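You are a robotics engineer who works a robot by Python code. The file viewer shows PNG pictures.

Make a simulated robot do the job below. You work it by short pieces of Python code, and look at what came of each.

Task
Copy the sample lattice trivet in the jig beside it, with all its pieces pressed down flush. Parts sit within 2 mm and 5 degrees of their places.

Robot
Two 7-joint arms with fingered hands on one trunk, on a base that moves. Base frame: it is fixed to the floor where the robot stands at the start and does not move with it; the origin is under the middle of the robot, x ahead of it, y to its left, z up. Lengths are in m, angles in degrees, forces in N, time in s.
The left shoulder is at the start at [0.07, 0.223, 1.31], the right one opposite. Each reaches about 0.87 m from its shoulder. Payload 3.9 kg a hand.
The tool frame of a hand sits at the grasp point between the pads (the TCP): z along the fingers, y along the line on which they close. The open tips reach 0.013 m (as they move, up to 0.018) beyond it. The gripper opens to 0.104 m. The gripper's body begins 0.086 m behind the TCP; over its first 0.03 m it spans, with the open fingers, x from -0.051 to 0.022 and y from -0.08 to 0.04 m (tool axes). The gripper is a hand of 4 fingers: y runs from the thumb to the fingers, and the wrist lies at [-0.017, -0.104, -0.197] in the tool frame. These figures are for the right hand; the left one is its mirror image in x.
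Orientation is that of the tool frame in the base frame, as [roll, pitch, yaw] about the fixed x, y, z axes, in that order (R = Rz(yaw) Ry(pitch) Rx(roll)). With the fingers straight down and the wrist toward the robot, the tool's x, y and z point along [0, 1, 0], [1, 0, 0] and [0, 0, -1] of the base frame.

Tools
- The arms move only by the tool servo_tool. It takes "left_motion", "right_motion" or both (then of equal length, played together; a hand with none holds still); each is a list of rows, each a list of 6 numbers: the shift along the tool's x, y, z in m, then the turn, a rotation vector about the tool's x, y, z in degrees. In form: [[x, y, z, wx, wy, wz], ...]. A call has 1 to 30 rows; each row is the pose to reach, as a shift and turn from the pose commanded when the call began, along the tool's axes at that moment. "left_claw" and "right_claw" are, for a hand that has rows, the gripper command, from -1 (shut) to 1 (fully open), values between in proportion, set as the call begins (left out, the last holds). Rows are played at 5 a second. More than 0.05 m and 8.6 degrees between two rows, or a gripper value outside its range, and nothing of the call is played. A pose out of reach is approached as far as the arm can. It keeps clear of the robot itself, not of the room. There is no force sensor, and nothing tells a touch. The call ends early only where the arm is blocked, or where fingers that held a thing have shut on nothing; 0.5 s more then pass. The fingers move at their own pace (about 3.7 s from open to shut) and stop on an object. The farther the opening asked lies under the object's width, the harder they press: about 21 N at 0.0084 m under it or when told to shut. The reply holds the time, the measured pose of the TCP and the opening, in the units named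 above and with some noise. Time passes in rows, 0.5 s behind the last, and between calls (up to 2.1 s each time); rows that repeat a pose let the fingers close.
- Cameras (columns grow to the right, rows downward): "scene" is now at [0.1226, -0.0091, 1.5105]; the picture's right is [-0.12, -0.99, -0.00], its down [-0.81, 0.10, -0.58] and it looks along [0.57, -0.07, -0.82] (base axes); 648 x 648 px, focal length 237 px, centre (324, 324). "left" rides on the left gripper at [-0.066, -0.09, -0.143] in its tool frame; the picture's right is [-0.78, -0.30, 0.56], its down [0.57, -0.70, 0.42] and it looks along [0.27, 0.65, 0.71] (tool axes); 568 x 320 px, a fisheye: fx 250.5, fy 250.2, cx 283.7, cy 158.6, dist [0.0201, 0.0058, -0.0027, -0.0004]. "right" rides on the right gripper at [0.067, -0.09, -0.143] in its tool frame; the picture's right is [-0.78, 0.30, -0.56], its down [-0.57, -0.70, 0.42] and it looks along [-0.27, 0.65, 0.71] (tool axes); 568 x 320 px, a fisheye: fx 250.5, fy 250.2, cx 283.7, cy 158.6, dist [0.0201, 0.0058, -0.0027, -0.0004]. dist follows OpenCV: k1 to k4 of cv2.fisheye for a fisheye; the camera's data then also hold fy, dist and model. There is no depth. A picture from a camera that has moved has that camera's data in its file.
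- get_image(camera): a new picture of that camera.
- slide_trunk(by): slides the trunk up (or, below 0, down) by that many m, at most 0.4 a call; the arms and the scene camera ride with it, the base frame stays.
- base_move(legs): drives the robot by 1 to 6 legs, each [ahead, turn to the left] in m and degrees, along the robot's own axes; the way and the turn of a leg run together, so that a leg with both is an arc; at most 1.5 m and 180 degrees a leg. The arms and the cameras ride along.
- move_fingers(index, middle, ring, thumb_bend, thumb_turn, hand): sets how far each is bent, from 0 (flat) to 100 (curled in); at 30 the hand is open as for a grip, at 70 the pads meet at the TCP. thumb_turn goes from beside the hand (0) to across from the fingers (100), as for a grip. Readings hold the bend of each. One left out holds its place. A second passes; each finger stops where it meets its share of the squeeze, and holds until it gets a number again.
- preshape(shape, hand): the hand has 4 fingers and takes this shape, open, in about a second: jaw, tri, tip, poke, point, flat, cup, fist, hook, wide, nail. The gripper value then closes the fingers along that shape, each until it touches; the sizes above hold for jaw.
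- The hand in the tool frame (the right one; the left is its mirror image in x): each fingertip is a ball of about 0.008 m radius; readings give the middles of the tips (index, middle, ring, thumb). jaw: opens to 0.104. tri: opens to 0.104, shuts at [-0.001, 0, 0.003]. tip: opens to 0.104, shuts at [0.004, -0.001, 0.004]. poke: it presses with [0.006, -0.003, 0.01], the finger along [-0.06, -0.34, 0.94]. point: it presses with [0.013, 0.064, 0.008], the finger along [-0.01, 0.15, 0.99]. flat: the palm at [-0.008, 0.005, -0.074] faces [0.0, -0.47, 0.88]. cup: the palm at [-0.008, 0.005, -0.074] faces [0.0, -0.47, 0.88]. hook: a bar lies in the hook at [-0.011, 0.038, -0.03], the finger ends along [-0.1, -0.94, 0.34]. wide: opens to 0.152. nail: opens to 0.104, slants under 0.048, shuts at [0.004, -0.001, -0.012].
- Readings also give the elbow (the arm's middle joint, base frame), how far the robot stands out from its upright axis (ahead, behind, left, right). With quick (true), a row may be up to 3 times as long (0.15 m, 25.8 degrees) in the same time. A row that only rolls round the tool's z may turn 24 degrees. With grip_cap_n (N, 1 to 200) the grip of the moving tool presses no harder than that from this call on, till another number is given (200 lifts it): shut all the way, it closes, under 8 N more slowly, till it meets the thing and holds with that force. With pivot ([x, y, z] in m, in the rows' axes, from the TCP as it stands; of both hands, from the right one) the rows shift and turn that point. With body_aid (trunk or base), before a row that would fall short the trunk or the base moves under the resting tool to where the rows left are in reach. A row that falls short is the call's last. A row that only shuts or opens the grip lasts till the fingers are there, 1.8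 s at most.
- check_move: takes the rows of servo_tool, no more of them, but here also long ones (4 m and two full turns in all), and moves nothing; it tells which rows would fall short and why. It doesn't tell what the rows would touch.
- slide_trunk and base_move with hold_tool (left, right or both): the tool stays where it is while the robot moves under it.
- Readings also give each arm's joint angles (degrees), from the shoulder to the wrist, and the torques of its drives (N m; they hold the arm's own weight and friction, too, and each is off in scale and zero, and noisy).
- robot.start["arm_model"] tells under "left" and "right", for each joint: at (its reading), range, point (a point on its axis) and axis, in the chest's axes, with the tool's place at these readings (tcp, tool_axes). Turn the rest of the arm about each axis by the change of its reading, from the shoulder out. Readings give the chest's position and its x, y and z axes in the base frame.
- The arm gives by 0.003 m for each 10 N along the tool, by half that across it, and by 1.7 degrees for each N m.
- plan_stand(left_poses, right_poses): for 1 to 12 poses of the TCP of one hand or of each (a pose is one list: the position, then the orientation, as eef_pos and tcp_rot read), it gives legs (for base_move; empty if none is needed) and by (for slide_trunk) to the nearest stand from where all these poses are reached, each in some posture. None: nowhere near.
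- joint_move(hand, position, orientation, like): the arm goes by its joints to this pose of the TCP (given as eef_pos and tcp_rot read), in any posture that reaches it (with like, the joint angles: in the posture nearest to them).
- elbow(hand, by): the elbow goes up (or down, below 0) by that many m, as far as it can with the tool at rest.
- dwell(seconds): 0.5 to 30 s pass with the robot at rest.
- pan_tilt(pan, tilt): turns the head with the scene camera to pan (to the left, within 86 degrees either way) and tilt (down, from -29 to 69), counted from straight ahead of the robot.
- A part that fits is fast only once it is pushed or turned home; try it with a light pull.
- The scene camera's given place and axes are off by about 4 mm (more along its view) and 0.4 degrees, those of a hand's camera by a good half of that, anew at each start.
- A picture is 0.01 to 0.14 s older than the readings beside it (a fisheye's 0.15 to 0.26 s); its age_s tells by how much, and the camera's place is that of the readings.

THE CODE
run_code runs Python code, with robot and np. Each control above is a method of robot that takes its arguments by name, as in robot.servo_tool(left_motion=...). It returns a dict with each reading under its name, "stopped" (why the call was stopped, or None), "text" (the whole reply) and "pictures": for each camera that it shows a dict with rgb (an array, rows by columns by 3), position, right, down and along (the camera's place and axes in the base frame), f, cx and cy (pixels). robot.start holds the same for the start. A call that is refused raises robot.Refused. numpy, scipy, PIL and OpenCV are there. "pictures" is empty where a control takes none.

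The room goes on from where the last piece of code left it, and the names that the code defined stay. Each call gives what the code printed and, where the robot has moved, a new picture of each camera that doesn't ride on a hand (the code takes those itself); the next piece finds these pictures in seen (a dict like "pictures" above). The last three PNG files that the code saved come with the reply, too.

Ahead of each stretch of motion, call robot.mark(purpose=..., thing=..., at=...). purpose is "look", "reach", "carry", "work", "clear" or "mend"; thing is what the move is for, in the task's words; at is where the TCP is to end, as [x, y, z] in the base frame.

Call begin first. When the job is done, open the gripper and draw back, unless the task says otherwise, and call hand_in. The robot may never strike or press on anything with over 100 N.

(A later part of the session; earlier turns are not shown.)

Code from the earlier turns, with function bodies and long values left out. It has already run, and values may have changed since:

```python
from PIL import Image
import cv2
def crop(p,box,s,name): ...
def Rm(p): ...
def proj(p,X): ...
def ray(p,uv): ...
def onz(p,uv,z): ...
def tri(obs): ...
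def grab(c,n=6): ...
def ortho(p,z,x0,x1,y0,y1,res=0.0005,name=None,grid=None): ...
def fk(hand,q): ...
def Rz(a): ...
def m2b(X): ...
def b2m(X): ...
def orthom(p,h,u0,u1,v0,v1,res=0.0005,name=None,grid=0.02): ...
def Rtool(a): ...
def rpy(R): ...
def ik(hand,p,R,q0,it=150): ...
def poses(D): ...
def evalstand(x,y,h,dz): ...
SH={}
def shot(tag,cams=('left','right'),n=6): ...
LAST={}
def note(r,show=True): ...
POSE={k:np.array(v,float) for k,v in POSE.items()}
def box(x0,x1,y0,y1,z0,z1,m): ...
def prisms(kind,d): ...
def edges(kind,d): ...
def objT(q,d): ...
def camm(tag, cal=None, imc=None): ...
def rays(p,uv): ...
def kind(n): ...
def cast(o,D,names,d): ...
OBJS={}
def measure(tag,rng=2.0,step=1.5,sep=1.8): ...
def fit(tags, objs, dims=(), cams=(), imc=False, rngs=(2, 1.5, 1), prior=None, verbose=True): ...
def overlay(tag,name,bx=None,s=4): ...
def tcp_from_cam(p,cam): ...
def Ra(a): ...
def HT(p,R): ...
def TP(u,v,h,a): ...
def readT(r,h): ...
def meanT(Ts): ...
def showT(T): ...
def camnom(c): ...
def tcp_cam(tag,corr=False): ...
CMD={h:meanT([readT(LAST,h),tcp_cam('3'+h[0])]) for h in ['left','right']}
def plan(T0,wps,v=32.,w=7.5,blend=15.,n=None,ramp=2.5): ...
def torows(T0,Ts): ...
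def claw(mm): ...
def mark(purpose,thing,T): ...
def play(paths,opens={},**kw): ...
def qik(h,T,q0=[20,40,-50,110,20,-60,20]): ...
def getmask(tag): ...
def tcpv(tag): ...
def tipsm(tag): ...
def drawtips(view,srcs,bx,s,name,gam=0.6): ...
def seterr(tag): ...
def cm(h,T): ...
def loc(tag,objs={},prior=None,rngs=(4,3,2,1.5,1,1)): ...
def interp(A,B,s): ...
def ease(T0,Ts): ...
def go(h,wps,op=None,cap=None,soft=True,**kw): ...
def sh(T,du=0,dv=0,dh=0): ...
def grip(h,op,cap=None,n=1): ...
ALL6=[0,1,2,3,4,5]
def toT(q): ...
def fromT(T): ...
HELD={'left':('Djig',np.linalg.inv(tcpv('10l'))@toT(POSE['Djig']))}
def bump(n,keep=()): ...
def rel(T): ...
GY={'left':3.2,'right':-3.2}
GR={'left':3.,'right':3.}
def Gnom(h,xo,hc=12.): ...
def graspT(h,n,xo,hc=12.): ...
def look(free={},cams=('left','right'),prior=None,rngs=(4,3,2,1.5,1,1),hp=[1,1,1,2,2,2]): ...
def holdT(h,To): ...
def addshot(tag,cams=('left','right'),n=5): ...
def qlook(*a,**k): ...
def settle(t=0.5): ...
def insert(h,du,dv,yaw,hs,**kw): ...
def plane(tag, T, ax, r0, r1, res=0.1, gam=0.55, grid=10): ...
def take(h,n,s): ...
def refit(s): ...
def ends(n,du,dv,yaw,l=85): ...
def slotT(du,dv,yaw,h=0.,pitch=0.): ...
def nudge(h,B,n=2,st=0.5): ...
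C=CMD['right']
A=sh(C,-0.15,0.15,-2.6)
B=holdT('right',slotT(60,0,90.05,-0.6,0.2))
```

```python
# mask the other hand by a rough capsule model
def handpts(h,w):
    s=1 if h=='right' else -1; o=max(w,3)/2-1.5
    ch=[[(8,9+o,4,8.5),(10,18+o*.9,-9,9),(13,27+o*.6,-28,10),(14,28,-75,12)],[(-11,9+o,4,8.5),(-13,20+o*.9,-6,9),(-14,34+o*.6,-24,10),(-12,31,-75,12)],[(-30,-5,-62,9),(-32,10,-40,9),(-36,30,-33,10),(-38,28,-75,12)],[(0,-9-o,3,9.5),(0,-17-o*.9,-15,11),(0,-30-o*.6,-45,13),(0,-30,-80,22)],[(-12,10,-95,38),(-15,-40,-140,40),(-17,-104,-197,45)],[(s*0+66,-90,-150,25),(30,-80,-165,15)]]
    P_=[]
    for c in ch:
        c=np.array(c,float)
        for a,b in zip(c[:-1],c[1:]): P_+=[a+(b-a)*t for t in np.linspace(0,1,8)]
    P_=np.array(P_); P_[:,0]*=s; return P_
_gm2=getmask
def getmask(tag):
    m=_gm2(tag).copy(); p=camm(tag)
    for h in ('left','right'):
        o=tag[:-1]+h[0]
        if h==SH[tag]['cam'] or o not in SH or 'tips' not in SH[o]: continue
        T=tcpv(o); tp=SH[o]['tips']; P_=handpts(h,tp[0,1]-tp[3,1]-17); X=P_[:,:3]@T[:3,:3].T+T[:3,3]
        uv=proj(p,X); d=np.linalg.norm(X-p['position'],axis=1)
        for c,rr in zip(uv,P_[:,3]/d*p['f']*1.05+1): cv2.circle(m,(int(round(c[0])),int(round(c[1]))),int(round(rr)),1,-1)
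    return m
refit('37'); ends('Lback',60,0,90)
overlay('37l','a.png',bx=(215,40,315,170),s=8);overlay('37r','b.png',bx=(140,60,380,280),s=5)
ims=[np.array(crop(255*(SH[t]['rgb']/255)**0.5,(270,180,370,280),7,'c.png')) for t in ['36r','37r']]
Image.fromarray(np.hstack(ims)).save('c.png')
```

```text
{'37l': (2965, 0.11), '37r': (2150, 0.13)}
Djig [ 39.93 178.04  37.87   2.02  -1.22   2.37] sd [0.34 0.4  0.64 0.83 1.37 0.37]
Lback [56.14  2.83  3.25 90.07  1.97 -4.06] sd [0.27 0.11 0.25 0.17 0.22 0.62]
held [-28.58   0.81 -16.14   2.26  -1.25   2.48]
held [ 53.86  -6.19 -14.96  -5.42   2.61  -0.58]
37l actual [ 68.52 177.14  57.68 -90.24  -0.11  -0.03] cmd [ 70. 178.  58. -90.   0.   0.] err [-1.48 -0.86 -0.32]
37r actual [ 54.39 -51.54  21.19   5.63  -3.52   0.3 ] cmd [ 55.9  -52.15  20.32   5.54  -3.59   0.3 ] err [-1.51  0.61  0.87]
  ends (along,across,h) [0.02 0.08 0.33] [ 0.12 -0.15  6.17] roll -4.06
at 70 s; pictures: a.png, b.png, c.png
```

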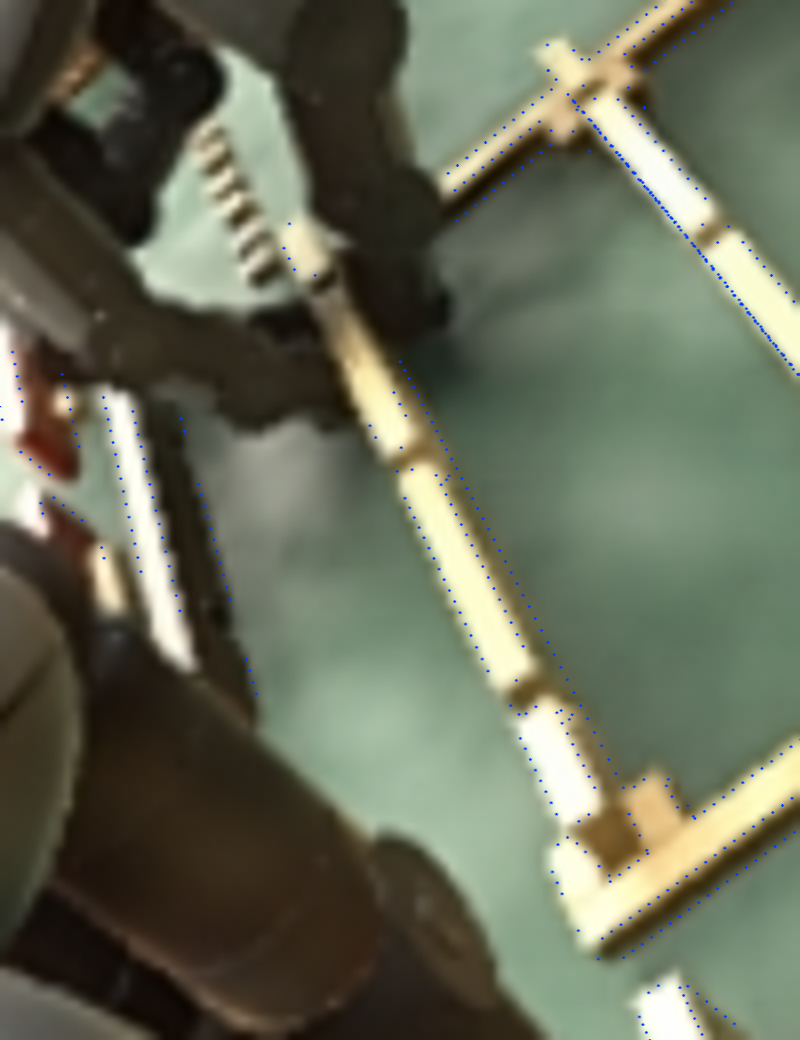

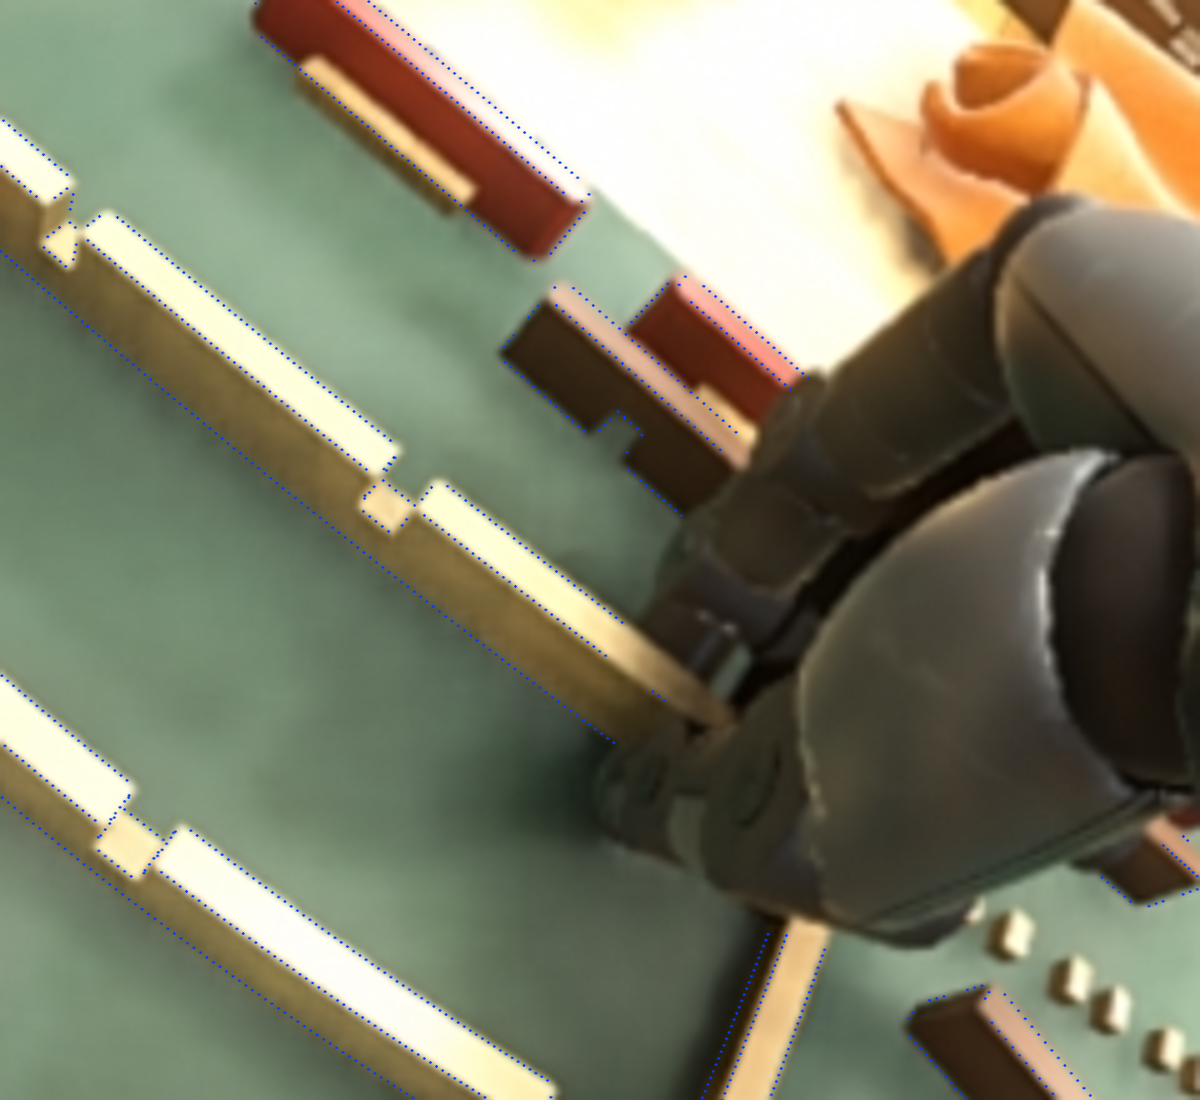

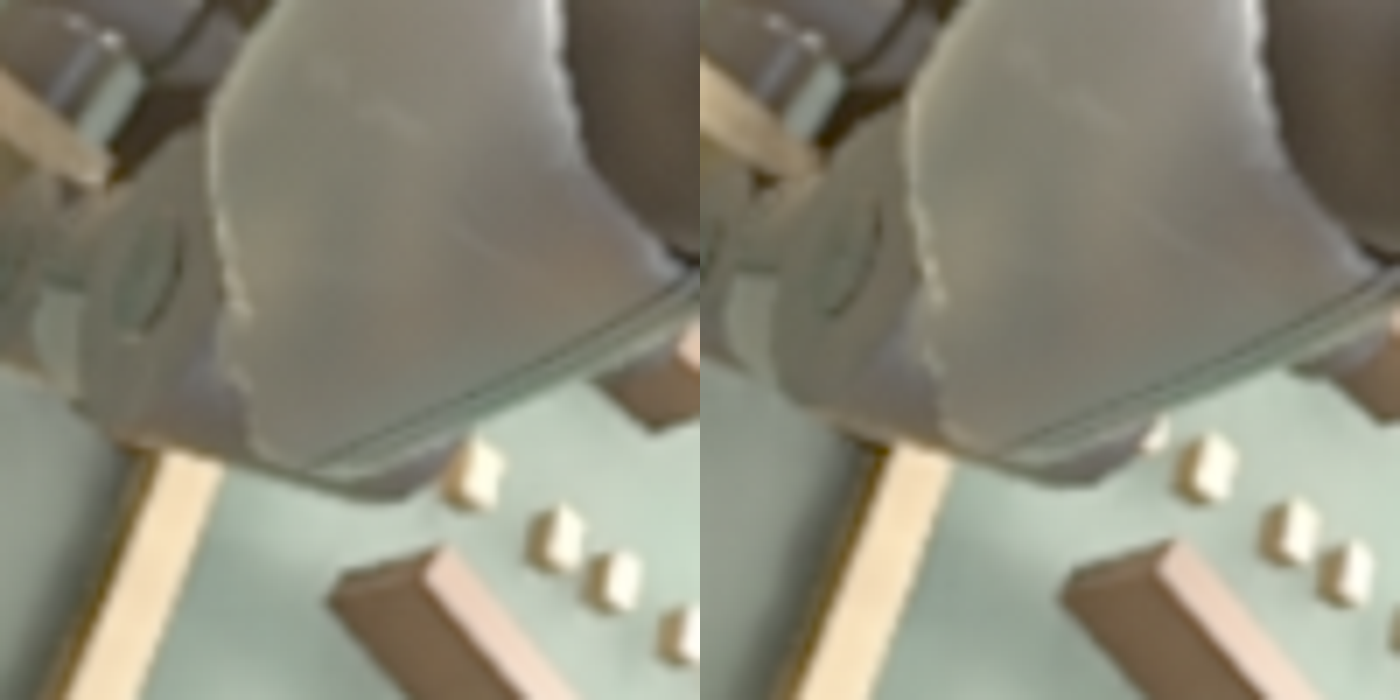

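```python
C=CMD['right']
mark('mend','back pale strip, its right end caught on a jig tooth',C)
play({'right':[sh(C,0,0,2.2),sh(C,-0.2,0.2,3.2),sh(C,-0.55,0.3,3.0),sh(C,-0.8,0.3,2.2),sh(C,-0.9,0.3,1.4)]}); settle()
s=qlook(); ends('Lback',60,0,90)
```

```text
t 71.5 rows 5 stopped None
right cmd [ 55.   -51.85  21.72   5.54  -3.59   0.3 ] read [ 55.17 -52.06  21.8    5.79  -3.6    0.1 ] w 0.0031 q [11.3, 33.5, -36.3, 110.4, 17.0, -59.8, 26.3]
38 t 72.0 
   left tcp [ 68.87 177.14  57.34 -90.24  -0.12  -0.05] err [-1.13 -0.86 -0.66] w 0.0002 
       Djig [ 40.32 177.9   37.34   1.85  -0.93   2.33] rel [-28.54   0.67 -16.34   2.09  -0.98   2.45] 
   right tcp [ 53.41 -51.44  20.4    5.63  -3.45   0.29] err [-1.59  0.41 -1.32] w 0.0032 
       Lback [55.64  2.86  2.54 89.84  1.55 -2.38] rel [ 53.75  -6.68 -14.88  -5.69   2.18   1.02] 
  ends (along,across,h) [0.07 0.23 0.23] [0.13 0.7  4.84] roll -2.38
at 72 s; pictures: scene
```

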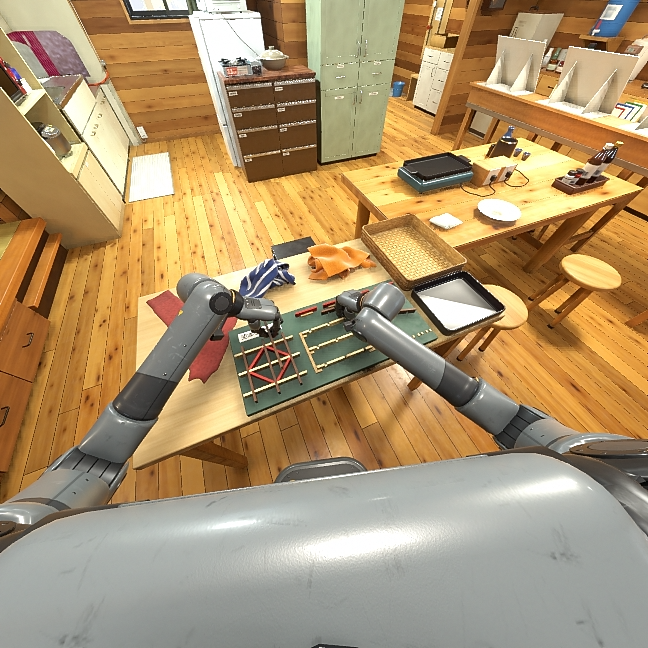

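```python
B=holdT('right',slotT(59.8,0,89.9,0.5,0.4)); print(showT(B))
mark('carry','back pale strip into the far slots of the jig',B)
nudge('right',B,3)
s=qlook(); ends('Lback',60,0,90)
```

```text
[ 55.85 -52.23  18.66   5.5   -1.34   1.69]
t 72.7 rows 3 stopped None
right cmd [ 55.85 -52.23  18.66   5.5   -1.34   1.69] read [ 55.95 -52.6   20.1    5.47  -1.2    1.5 ] w 0.0032 q [12.9, 33.4, -36.0, 109.2, 20.4, -61.6, 25.8]
39 t 73.2 
   left tcp [ 68.78 177.17  57.44 -90.24  -0.12  -0.04] err [-1.22 -0.83 -0.56] w 0.0002 
       Djig [ 40.27 178.14  37.79   1.96  -1.11   2.29] rel [-28.5    0.88 -15.99   2.19  -1.15   2.41] 
   right tcp [ 54.47 -51.96  18.47   5.52  -1.17   1.64] err [-1.39  0.27 -0.19] w 0.0032 
       Lback [55.92  2.54  1.16 90.16  0.75  0.81] rel [ 53.68  -6.41 -15.32  -5.34   2.49   1.82] 
  ends (along,across,h) [-0.24  0.42  0.05] [-0.22 -0.05  2.27] roll 0.81
at 73 s; pictures: scene
```

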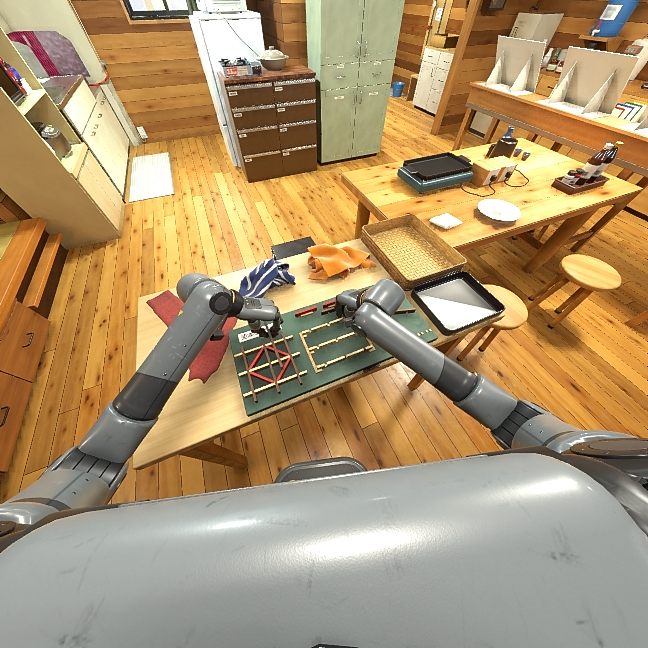

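```python
go('right',[sh(CMD['right'],0,0.2,-1.2)],n=1,soft=False)
mark('clear','pale strip in the far slots',sh(CMD['right'],0,0,25))
grip('right',14)
HELD.pop('right'); bump('Lback'); POSE['Lback'][[2,4,5]]=0
s=qlook({'Lback':ALL6,'Ljig':[0,1,3]})
GY['right']=-6.; GR['right']=3.5
TG=graspT('right','Drack',28,13.); print(showT(TG))
mark('reach','dark strip in the rack area',TG)
r=go('right',[sh(CMD['right'],0,0,34),cm('right',sh(TG,0,0,31)),cm('right',sh(TG,0,0,17))],v=[14,30,12],blend=10); settle()
s=qlook({'Lback':[0,1,3],'Drack':[0,1,3]})
overlay(s+'r','b.png',s=3.6); overlay(s+'l','a.png',bx=(190,10,410,190),s=5.5); print(LAST['right_fingertips'])
```

```text
t 73.5 rows 1 stopped None
right cmd [ 55.85 -52.03  17.46   5.5   -1.34   1.69] read [ 55.95 -52.6   19.8    5.57  -1.2    1.6 ] w 0.0036 q [12.9, 33.3, -36.1, 109.1, 20.3, -61.5, 25.8]
t 74.8 rows 1 stopped None
right cmd [ 55.85 -52.03  17.46   5.5   -1.34   1.69] read [ 55.59 -51.66  19.3    5.57  -1.2    1.6 ] w 0.0117 q [12.9, 33.3, -36.1, 109.0, 20.3, -61.5, 25.7]
[67.0, 65.0, 100.0, 66.0, 100.0] [  7.9  12.5   4.  -11.5  14.4   3.9  -0.2 -12.9   3.3]
40 t 74.8 
   left tcp [ 68.83 177.27  57.58 -90.24  -0.12  -0.04] err [-1.17 -0.73 -0.42] w 0.0002 
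       Djig [ 40.31 178.24  37.93   1.97  -1.12   2.3 ] rel [-28.51   0.88 -15.99   2.21  -1.17   2.41] 
   right tcp [ 55.28 -52.    18.12   5.53  -1.23   1.64] err [-0.58  0.03  0.65] w 0.0117 
   Lback [55.8   2.51  0.1  89.98  0.08  1.07] 
   Ljig [-3.98  2.4   0.   90.01  0.   -0.11] 
[  16.9  -222.8    20.19   -9.75   -3.48   -0.37]
t 77.7 rows 13 stopped None
right cmd [  17.47 -222.83   36.53   -9.78   -3.57   -0.29] read [  17.51 -223.25   36.3    -9.79   -3.6    -0.2 ] w 0.0157 q [2.7, 44.4, -19.4, 110.4, 25.3, -56.8, 26.7]
41 t 78.2 
   left tcp [ 68.86 177.14  57.36 -90.24  -0.12  -0.05] err [-1.14 -0.86 -0.64] w 0.0002 
       Djig [ 40.2  177.77  37.13   1.92  -1.04   2.43] rel [-28.65   0.55 -16.58   2.16  -1.1    2.55] 
   right tcp [  17.58 -222.99   35.42   -9.81   -3.45   -0.14] err [ 0.1  -0.16 -1.12] w 0.0157 
   Lback [55.77  2.24  0.1  90.04  0.08  1.07] 
   Drack [  24.7  -195.9     0.     74.34    0.      0.  ] 
[[0.0077, 0.0151, 0.0031], [-0.0099, 0.0152, 0.004], [-0.0297, -0.0076, -0.0538], [0.0, -0.0158, 0.0038]]
at 78 s; pictures: scene, b.png, a.png
```

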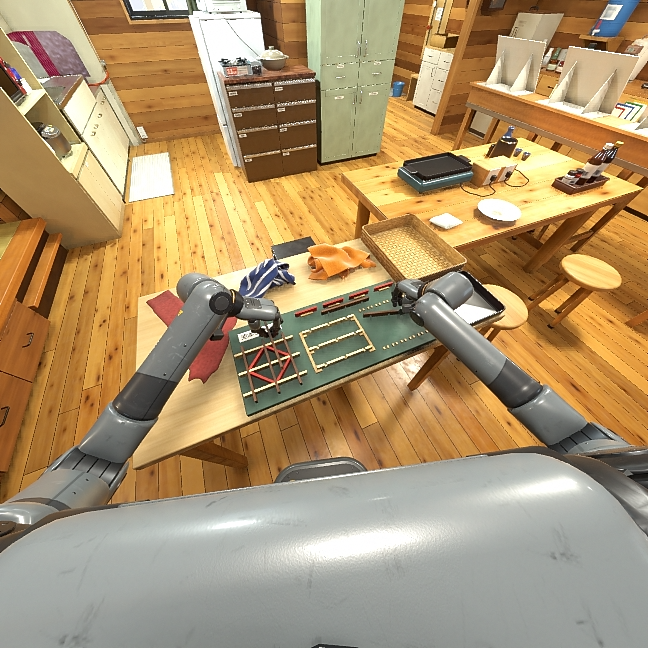

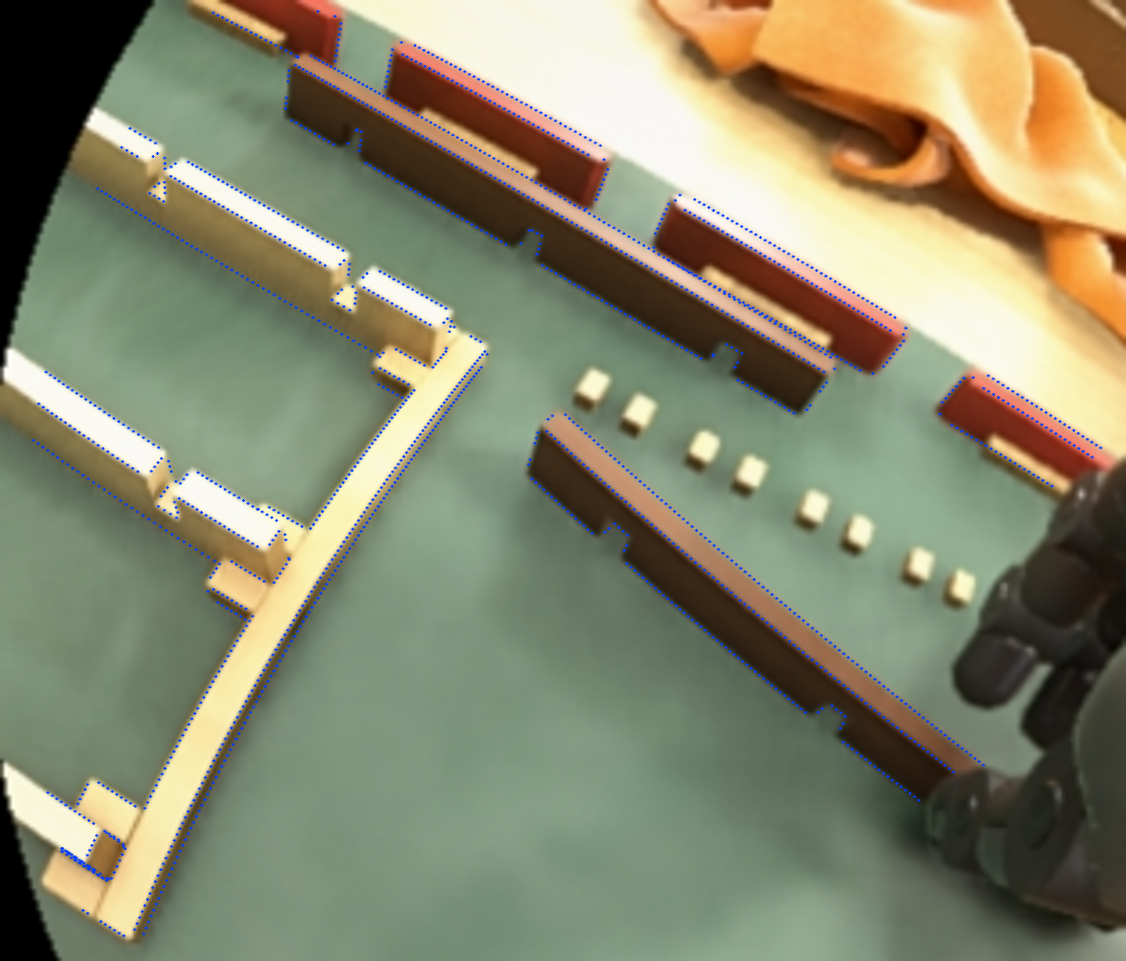

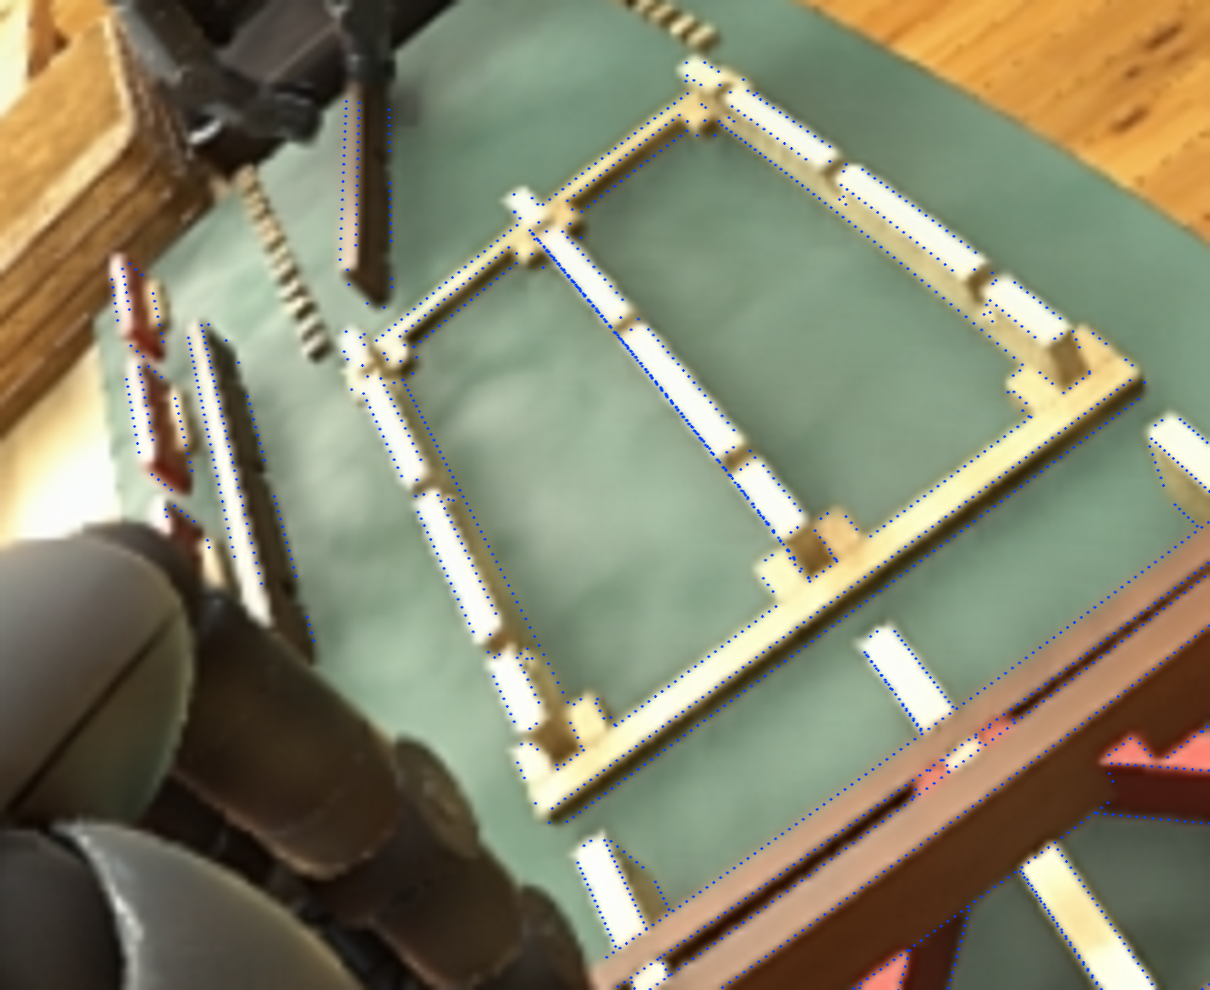

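```python
POSE['Lback'][[2,4,5]]=0
TG=graspT('right','Drack',28,12.6)
go('right',[cm('right',sh(TG,-0.5))],v=9)
grip('right',0,cap=5)
s=qlook({'Drack':ALL6})
take('right','Drack',s)
```

```text
t 79.2 rows 5 stopped None
right cmd [  16.63 -222.7    20.91   -9.61   -3.59   -0.52] read [  17.73 -223.21   21.2    -9.86   -3.6    -0.6 ] w 0.0157 q [2.3, 43.5, -20.5, 108.6, 23.6, -55.2, 26.6]
t 80.5 rows 1 stopped None
right cmd [  16.63 -222.7    20.91   -9.61   -3.59   -0.52] read [  17.76 -223.11   21.4    -9.86   -3.6    -0.6 ] w 0.0035 q [2.3, 43.5, -20.4, 108.7, 23.6, -55.2, 26.6]
[69.0, 70.0, 98.0, 68.0, 100.0] [  8.5   9.    4.6 -10.5   7.6   3.9   0.6 -10.2   2.7]
42 t 80.5 
   left tcp [ 68.85 177.01  57.29 -90.25  -0.11  -0.07] err [-1.15 -0.99 -0.71] w 0.0002 
       Djig [ 40.2  177.55  36.91   1.79  -0.84   2.42] rel [-28.64   0.44 -16.74   2.04  -0.91   2.54] 
   right tcp [  16.35 -222.53   20.17   -9.78   -3.45   -0.69] err [-0.27  0.17 -0.74] w 0.0035 
   Drack [  25.27 -196.13    0.06   73.65   -0.14   -0.34] 
held [ 27.72  -3.31 -16.33  -6.57  -0.42   3.16]
at 81 s; pictures: scene
```

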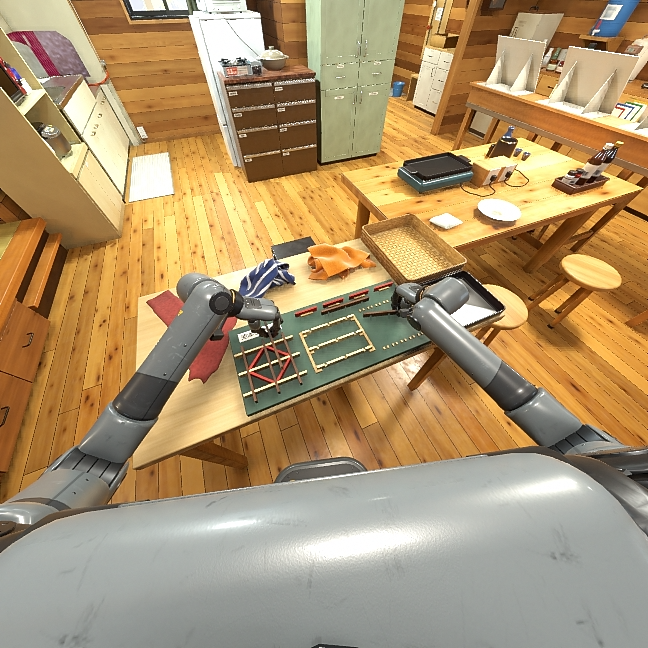

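```python
Tt=holdT('right',slotT(0,-60,180)); print(showT(Tt))
mark('carry','dark strip into the right row of notches',Tt)
r=go('right',[sh(CMD['right'],0,3,40),sh(Tt,0,0,40),sh(Tt,0,0,26)],v=[14,28,10],blend=12); settle()
s=qlook(); ends('Drack',0,-60,180,60)
overlay(s+'l','a.png',bx=(190,0,410,180),s=5.5);overlay(s+'r','b.png',s=3.6)
```

```text
[ 24.18 -58.44  20.92  96.77  -3.21  -0.97]
t 85.2 rows 22 stopped None
right cmd [ 24.18 -58.44  46.92  96.77  -3.21  -0.97] read [ 23.56 -58.7   45.3   96.76  -3.2   -1.  ] w 0.002 q [36.2, 42.8, -36.9, 90.4, 94.0, -84.5, -76.4]
43 t 85.7 
   left tcp [ 68.83 177.02  57.35 -90.25  -0.11  -0.06] err [-1.17 -0.98 -0.65] w 0.0002 
       Djig [ 40.31 178.11  37.77   1.19  -0.24   2.62] rel [-28.51   1.   -15.93   1.44  -0.31   2.73] 
   right tcp [ 24.14 -60.06  45.34  96.58  -3.27  -0.89] err [-0.04 -1.62 -1.58] w 0.002 
       Drack [ -3.5  -59.04  24.02 179.7    2.21  -1.63] rel [ 27.62  -3.17 -17.43  -6.74   1.72   1.72] 
  ends (along,across,h) [-0.43  1.49 21.71] [-0.34  2.12 26.34] roll -1.63
at 86 s; pictures: scene, a.png, b.png
```

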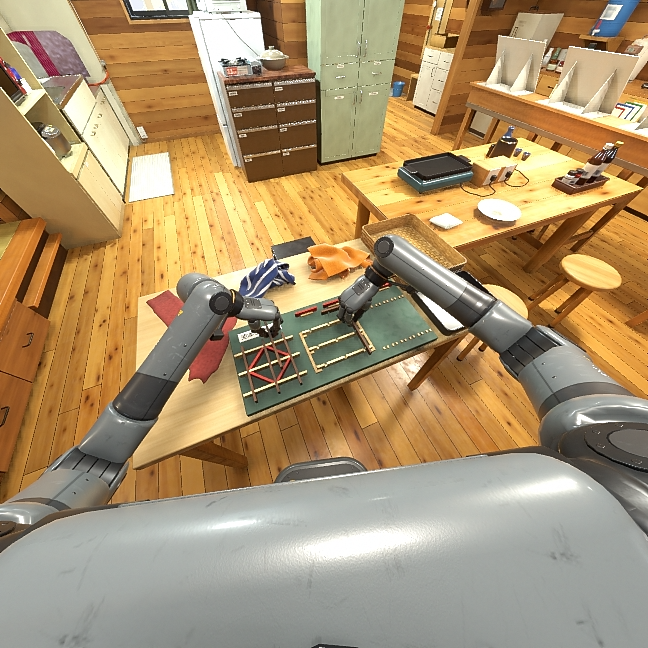

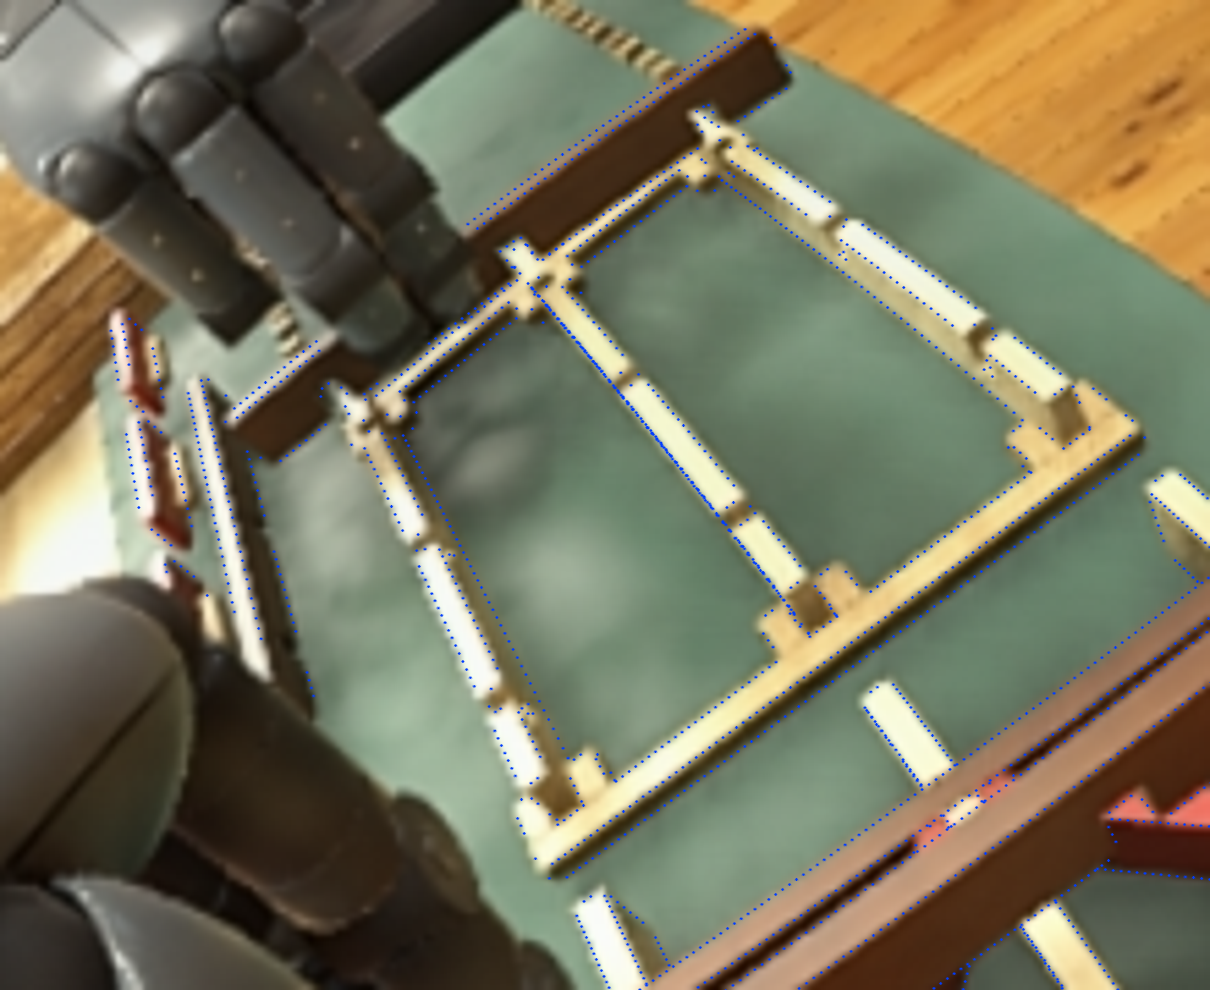

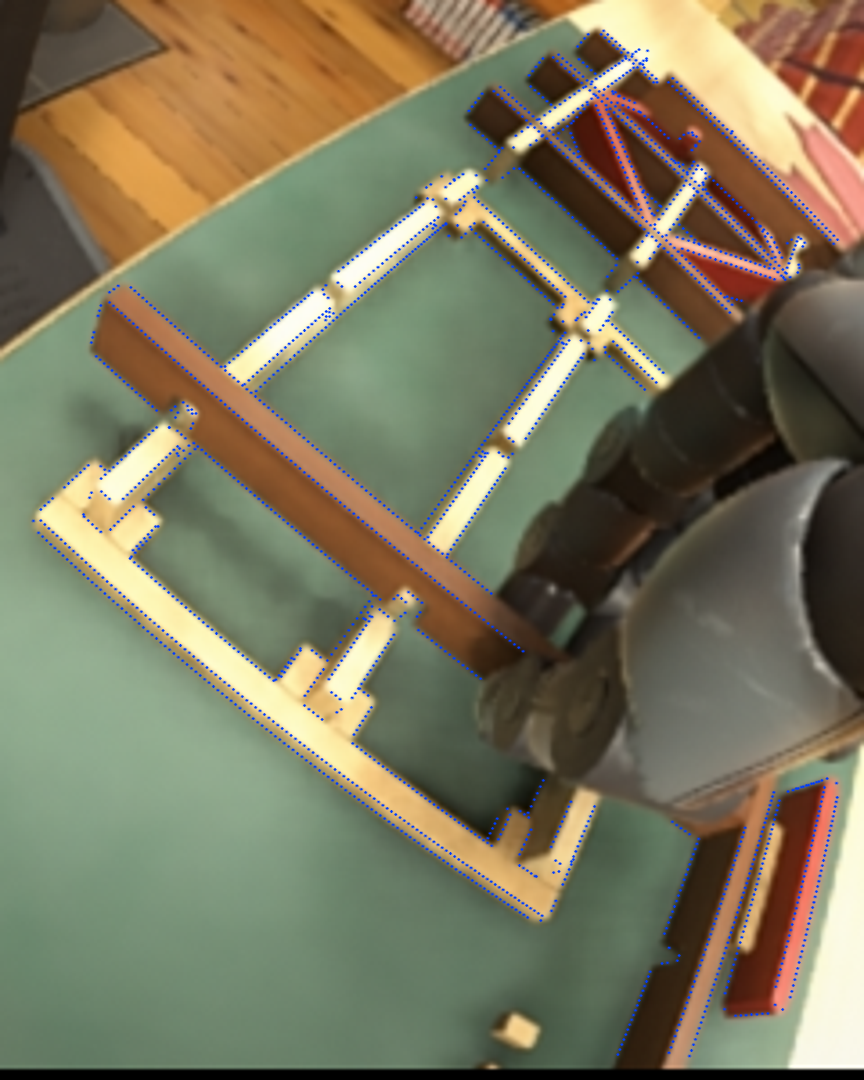

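```python
def unify(n,tags):
    for t in tags: OBJS[t]=[n if x.split('@')[0]==n else x for x in OBJS[t]]
TL=['31r','34r','34l','36r','41r','41l','42r','43r','43l']
unify('Ljig',TL+['20r','24r']); unify('Lfront',TL); unify('Lback',['40r','41r','41l','42r','43r','43l'])
unify('Ljig',['40r']); POSE['Ljig'][5]=0
fit(TL+['20r','24r','40r'],{'Ljig':[0,1,3],'Lfront':[0,1,3],'Lback':[0,1,3],'Drack':ALL6},dims=['nw'],imc=3,rngs=(1,1))
take('right','Drack','43'); seterr('43r')
LS=['Lfront','Ljig','Lback']
def notches(col): return np.array([(toT(POSE[n])@[col*60,0,9,1])[:3] for n in LS])
def colT(col,yaw0,h=0,pitch=0,du=0,dv=0):
    N=notches(col); sl=np.degrees(np.arctan((N[2,1]-N[0,1])/120)); c=N.mean(0)
    return toT([c[0]+du,c[1]+dv,h+4.5,yaw0+sl,pitch,0])@HT([0,0,-4.5],np.eye(3))
def cross(n,col):
    T=toT(POSE[n]); sg=np.sign(T[0,0]); N=notches(col)
    print('  crossings near..far (du,dv,h):',*[np.round((T@[sg*k*60,0,4.5,1])[:3]-N[k+1]+[0,0,4.5],2) for k in (-1,0,1)],'roll',round(POSE[n][5],2))
print(notches(-1)); cross('Drack',-1)
nudge('right',holdT('right',colT(-1,180,21,1.2)),3)
s=qlook(); cross('Drack',-1)
```

```text
{'31r': (1656, 0.08), '34r': (2072, 0.1), '34l': (3002, 0.11), '36r': (2092, 0.11), '41r': (1543, 0.1), '41l': (3113, 0.11), '42r': (1528, 0.11), '43r': (1536, 0.1), '43l': (3082, 0.11), '20r': (1257, 0.08), '24r': (1469, 0.08), '40r': (2065, 0.11)}
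{'nw': (6.38, 0.06)}
Ljig [-4.09  2.39  0.   89.99  0.    0.  ] sd [0.02 0.04 0.02]
Lfront [-64.12   2.76   0.    90.11   0.     0.  ] sd [0.03 0.07 0.04]
Lback [56.15  2.48  0.   90.07  0.    0.  ] sd [0.03 0.07 0.03]
Drack [ -3.55 -59.05  24.06 179.7    2.21  -1.63] sd [0.18 0.14 0.15 0.13 0.14 0.4 ]
held [ 27.61  -3.2  -17.47  -6.73   1.71   1.71]
43r actual [ 24.08 -60.1   45.42  96.57  -3.26  -0.9 ] cmd [ 24.18 -58.44  46.92  96.77  -3.21  -0.97] err [-0.1  -1.66 -1.5 ]
[[-64.00425422 -57.23631395  12.67805889]
 [ -4.09942234 -57.61407642  12.67805889]
 [ 56.22052663 -57.52478169  12.67805889]]
  crossings near..far (du,dv,h): [ 0.32 -1.63 21.74] [ 0.37 -1.56 24.05] [ 0.01 -1.96 26.37] roll -1.63
t 86.7 rows 3 stopped None
right cmd [ 24.18 -56.3   43.39  96.83  -1.71   0.23] read [ 24.01 -55.71  43.5   96.59  -1.7    0.4 ] w 0.0024 q [37.1, 42.1, -38.2, 89.9, 92.8, -85.0, -74.8]
44 t 87.2 
   left tcp [ 68.86 177.1   57.36 -90.25  -0.12  -0.06] err [-1.14 -0.9  -0.64] w 0.0002 
       Djig [ 40.47 178.27  37.99   0.86   0.29   2.43] rel [-28.38   1.08 -15.73   1.11   0.23   2.56] 
   right tcp [ 24.35 -57.63  42.14  96.49  -1.73   0.57] err [ 0.17 -1.33 -1.25] w 0.0024 
       Drack [ -3.19 -58.16  21.05 181.58   1.37   1.13] rel [ 27.25  -2.06 -17.75  -4.87   2.09   2.81] 
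  crossings near..far (du,dv,h): [ 0.74 -2.49 19.61] [ 0.79 -0.46 21.05] [ 0.43  1.11 22.49] roll 1.13
at 87 s; pictures: scene
```

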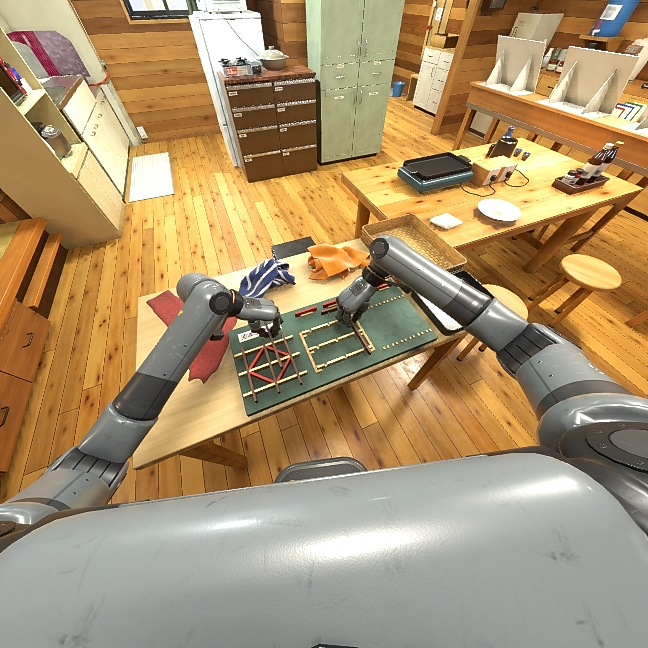

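```python
nudge('right',holdT('right',colT(-1,180,20.3,1.3)),2)
s=qlook(); cross('Drack',-1)
```

```text
t 87.7 rows 2 stopped None
right cmd [ 23.54 -56.76  42.6   95.15  -2.86   0.2 ] read [ 23.5  -57.12  42.2   95.28  -2.6    0.4 ] w 0.0024 q [36.4, 42.4, -37.5, 90.1, 93.3, -84.3, -74.3]
45 t 88.2 
   left tcp [ 68.92 177.16  57.34 -90.25  -0.14  -0.06] err [-1.08 -0.84 -0.66] w 0.0002 
       Djig [ 40.48 178.29  37.89   0.72   0.52   2.4 ] rel [-28.43   1.04 -15.79   0.97   0.46   2.54] 
   right tcp [ 23.43 -57.91  41.83  95.13  -2.69   0.59] err [-0.11 -1.15 -0.76] w 0.0024 
       Drack [  -4.12  -57.47   20.8  -179.75    1.26    0.19] rel [ 27.22  -2.08 -17.75  -4.82   2.07   2.82] 
  crossings near..far (du,dv,h): [-0.2  -0.48 19.48] [-0.12  0.16 20.8 ] [-0.46  0.33 22.12] roll 0.19
at 88 s; pictures: scene
```

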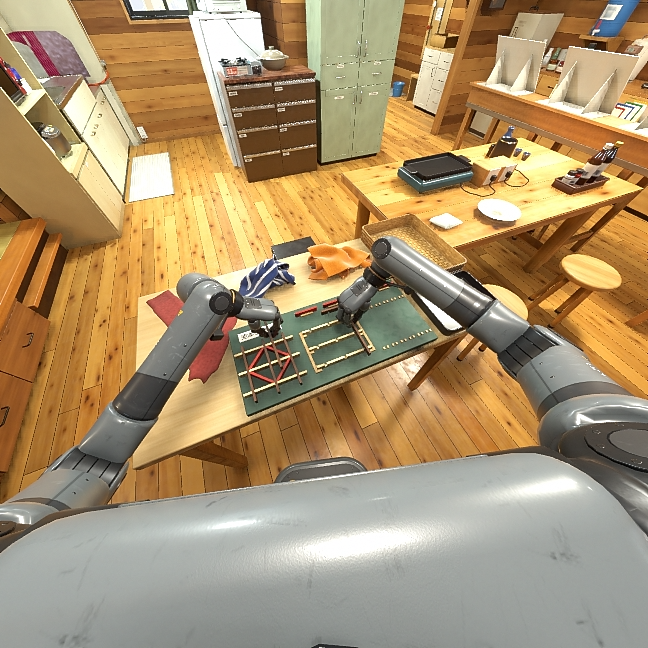

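```python
play({'right':[holdT('right',colT(-1,180,x,1.26)) for x in [20.2,19.2,18,16.8,15.8]]}); settle()
s=qlook(); cross('Drack',-1)
```

```text
t 89.5 rows 5 stopped None
right cmd [ 23.8  -56.99  37.6   94.77  -3.05   0.19] read [ 24.4  -56.87  37.3   94.79  -3.1    0.2 ] w 0.0024 q [35.9, 42.0, -37.5, 89.4, 93.2, -83.6, -74.9]
46 t 90.0 
   left tcp [ 68.86 177.08  57.36 -90.25  -0.13  -0.07] err [-1.14 -0.92 -0.64] w 0.0002 
       Djig [ 40.42 178.35  38.16   0.86   0.3    2.39] rel [-28.43   1.18 -15.56   1.11   0.23   2.52] 
   right tcp [ 24.08 -57.91  36.21  94.65  -3.15   0.36] err [ 0.28 -0.92 -1.39] w 0.0024 
       Drack [ -3.48 -57.14  15.07 179.78   1.4   -0.25] rel [ 27.3   -2.04 -17.77  -4.79   2.02   2.86] 
  crossings near..far (du,dv,h): [ 0.43  0.31 13.61] [ 0.5   0.46 15.07] [ 0.17  0.14 16.53] roll -0.25
at 90 s; pictures: scene
```

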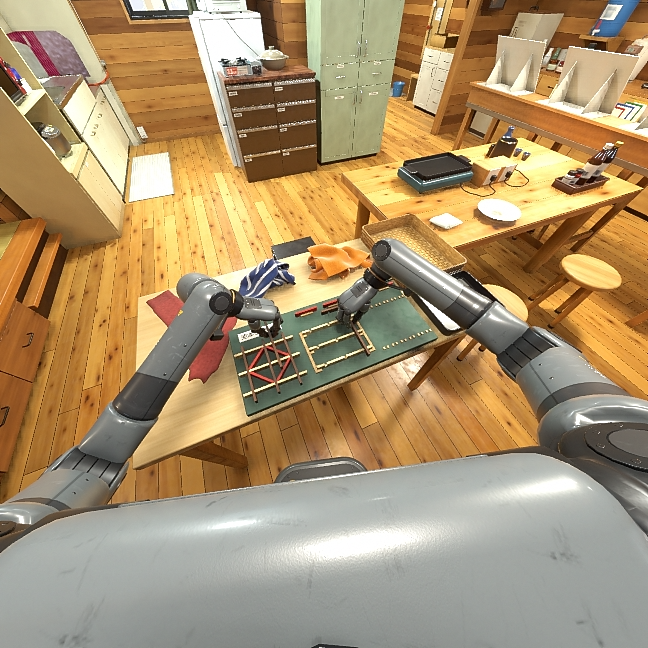

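```python
FL={n:[0,1,3,5] for n in LS}; PL={n:[.3,.3,.3,.1,.1,.7] for n in LS}
nudge('right',sh(CMD['right'],-0.35,-0.3,-3.8),3)
s=qlook(FL,prior=PL); cross('Drack',-1)
```

```text
t 90.9 rows 3 stopped None
right cmd [ 23.45 -57.29  33.8   94.77  -3.05   0.19] read [ 23.27 -56.12  33.6   94.79  -3.1    0.2 ] w 0.0024 q [35.7, 42.0, -37.6, 89.3, 93.0, -83.4, -75.2]
47 t 91.4 
   left tcp [ 68.89 177.09  57.37 -90.24  -0.11  -0.04] err [-1.11 -0.91 -0.63] w 0.0002 
       Djig [ 40.47 178.29  38.02   0.85   0.31   2.45] rel [-28.42   1.11 -15.69   1.09   0.27   2.55] 
   right tcp [ 23.07 -58.32  32.41  94.66  -3.21   0.32] err [-0.38 -1.03 -1.38] w 0.0024 
       Drack [ -4.34 -57.84  11.48 179.89   1.33   0.12] rel [ 27.18  -1.74 -17.53  -4.69   1.91   3.29] 
   Lfront [-64.39   2.79   0.    90.07   0.    -0.57] 
   Ljig [-4.1   2.41  0.   90.    0.   -0.06] 
   Lback [56.12  2.52  0.   90.07  0.   -0.02] 
  crossings near..far (du,dv,h): [-0.01 -0.51 10.09] [-0.34 -0.24 11.48] [-0.65 -0.46 12.87] roll 0.12
at 91 s; pictures: scene
```

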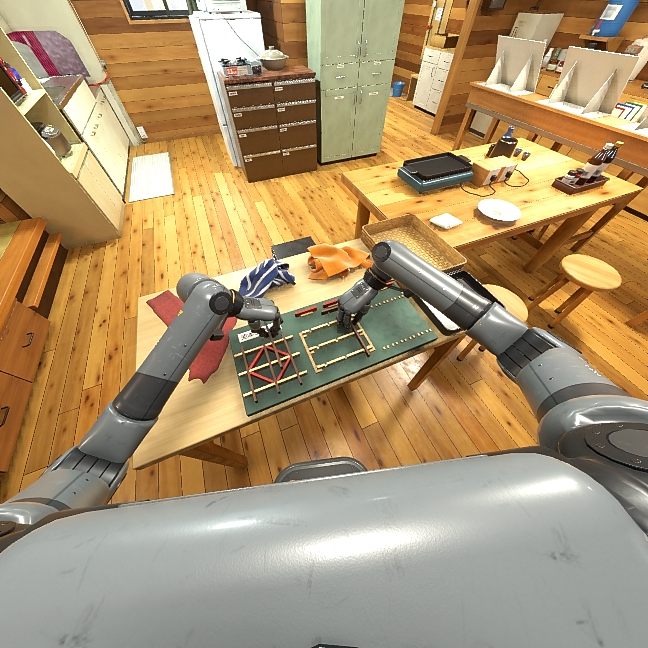

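```python
C=CMD['right']
play({'right':[sh(C,0.1,0.3,-0.5),sh(C,0.1,0.3,-1.8),sh(C,0.1,0.3,-3.4),sh(C,0.1,0.3,-5)]}); settle()
s=qlook(FL,prior=PL); cross('Drack',-1)
```

```text
t 92.5 rows 4 stopped None
right cmd [ 23.55 -56.99  28.8   94.77  -3.05   0.19] read [ 23.48 -56.81  30.    94.79  -3.1    0.2 ] w 0.0022 q [35.5, 41.6, -37.8, 88.7, 92.7, -83.1, -75.7]
48 t 93.0 
   left tcp [ 68.97 177.09  57.33 -90.25  -0.11  -0.05] err [-1.03 -0.91 -0.67] w 0.0002 
       Djig [ 40.63 178.24  37.91   0.77   0.44   2.43] rel [-28.33   1.07 -15.76   1.02   0.39   2.55] 
   right tcp [ 23.3  -57.83  27.6   94.63  -3.18   0.31] err [-0.25 -0.84 -1.2 ] w 0.0022 
       Drack [ -4.24 -57.75   7.21 180.29   0.33   2.22] rel [ 27.35  -1.37 -16.96  -4.32   0.88   5.37] 
   Lfront [-64.16   2.56   0.    90.05   0.    -0.18] 
   Ljig [-4.19  2.39  0.   90.01  0.   -0.08] 
   Lback [55.97  2.57  0.   90.03  0.   -0.23] 
  crossings near..far (du,dv,h): [-0.12 -0.44  6.86] [-0.07  0.03  7.21] [-0.23  0.16  7.55] roll 2.22
at 93 s; pictures: scene
```

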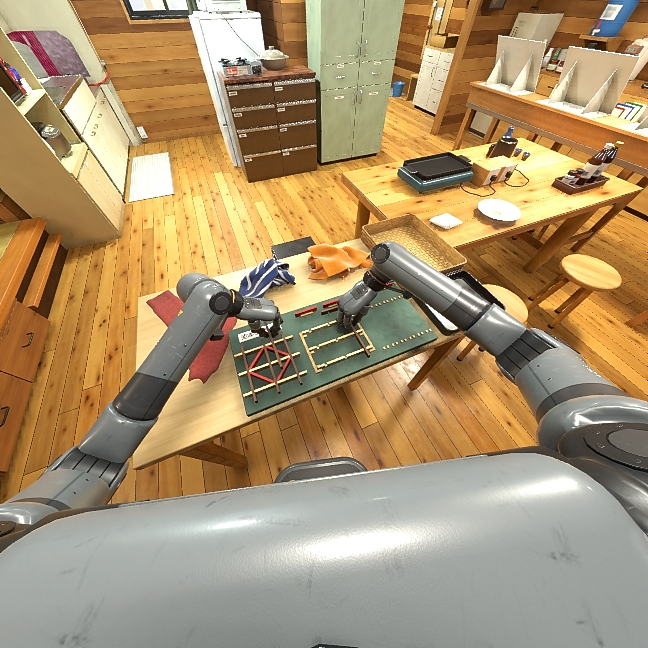

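```python
C=CMD['right']
mark('work','dark strip, pressed into the right row of notches',sh(C,0,0,-7))
play({'right':[sh(C,0.0,0.0,-1.5),sh(C,0.,0.,-3.5),sh(C,0.,0.,-5)]}); settle()
s=qlook(FL,prior=PL); cross('Drack',-1)
```

```text
t 94.0 rows 3 stopped None
right cmd [ 23.55 -56.99  23.8   94.77  -3.05   0.19] read [ 24.05 -56.66  24.6   94.79  -3.1    0.2 ] w 0.0022 q [35.5, 41.3, -38.0, 88.0, 92.6, -82.9, -76.3]
49 t 94.5 
   left tcp [ 68.96 177.28  57.3  -90.24  -0.13  -0.07] err [-1.04 -0.72 -0.7 ] w 0.0004 
       Djig [ 40.68 178.62  37.97   0.93   0.01   2.39] rel [-28.26   1.26 -15.68   1.17  -0.07   2.52] 
   right tcp [ 23.46 -58.66  23.49  94.65  -3.2    0.33] err [-0.1  -1.67 -0.31] w 0.0029 
       Drack [  -4.26  -58.06    3.53 -180.14   -0.15    1.25] rel [ 27.48  -1.93 -16.57  -4.8    0.44   4.41] 
   Lfront [-64.11   2.49   0.    90.04   0.    -0.11] 
   Ljig [-4.16  2.38  0.   90.01  0.   -0.07] 
   Lback [55.89  2.54  0.   90.02  0.   -0.36] 
  crossings near..far (du,dv,h): [-0.16 -0.31  3.69] [-0.09 -0.34  3.53] [-0.1  -0.65  3.36] roll 1.25
at 94 s; pictures: scene
```

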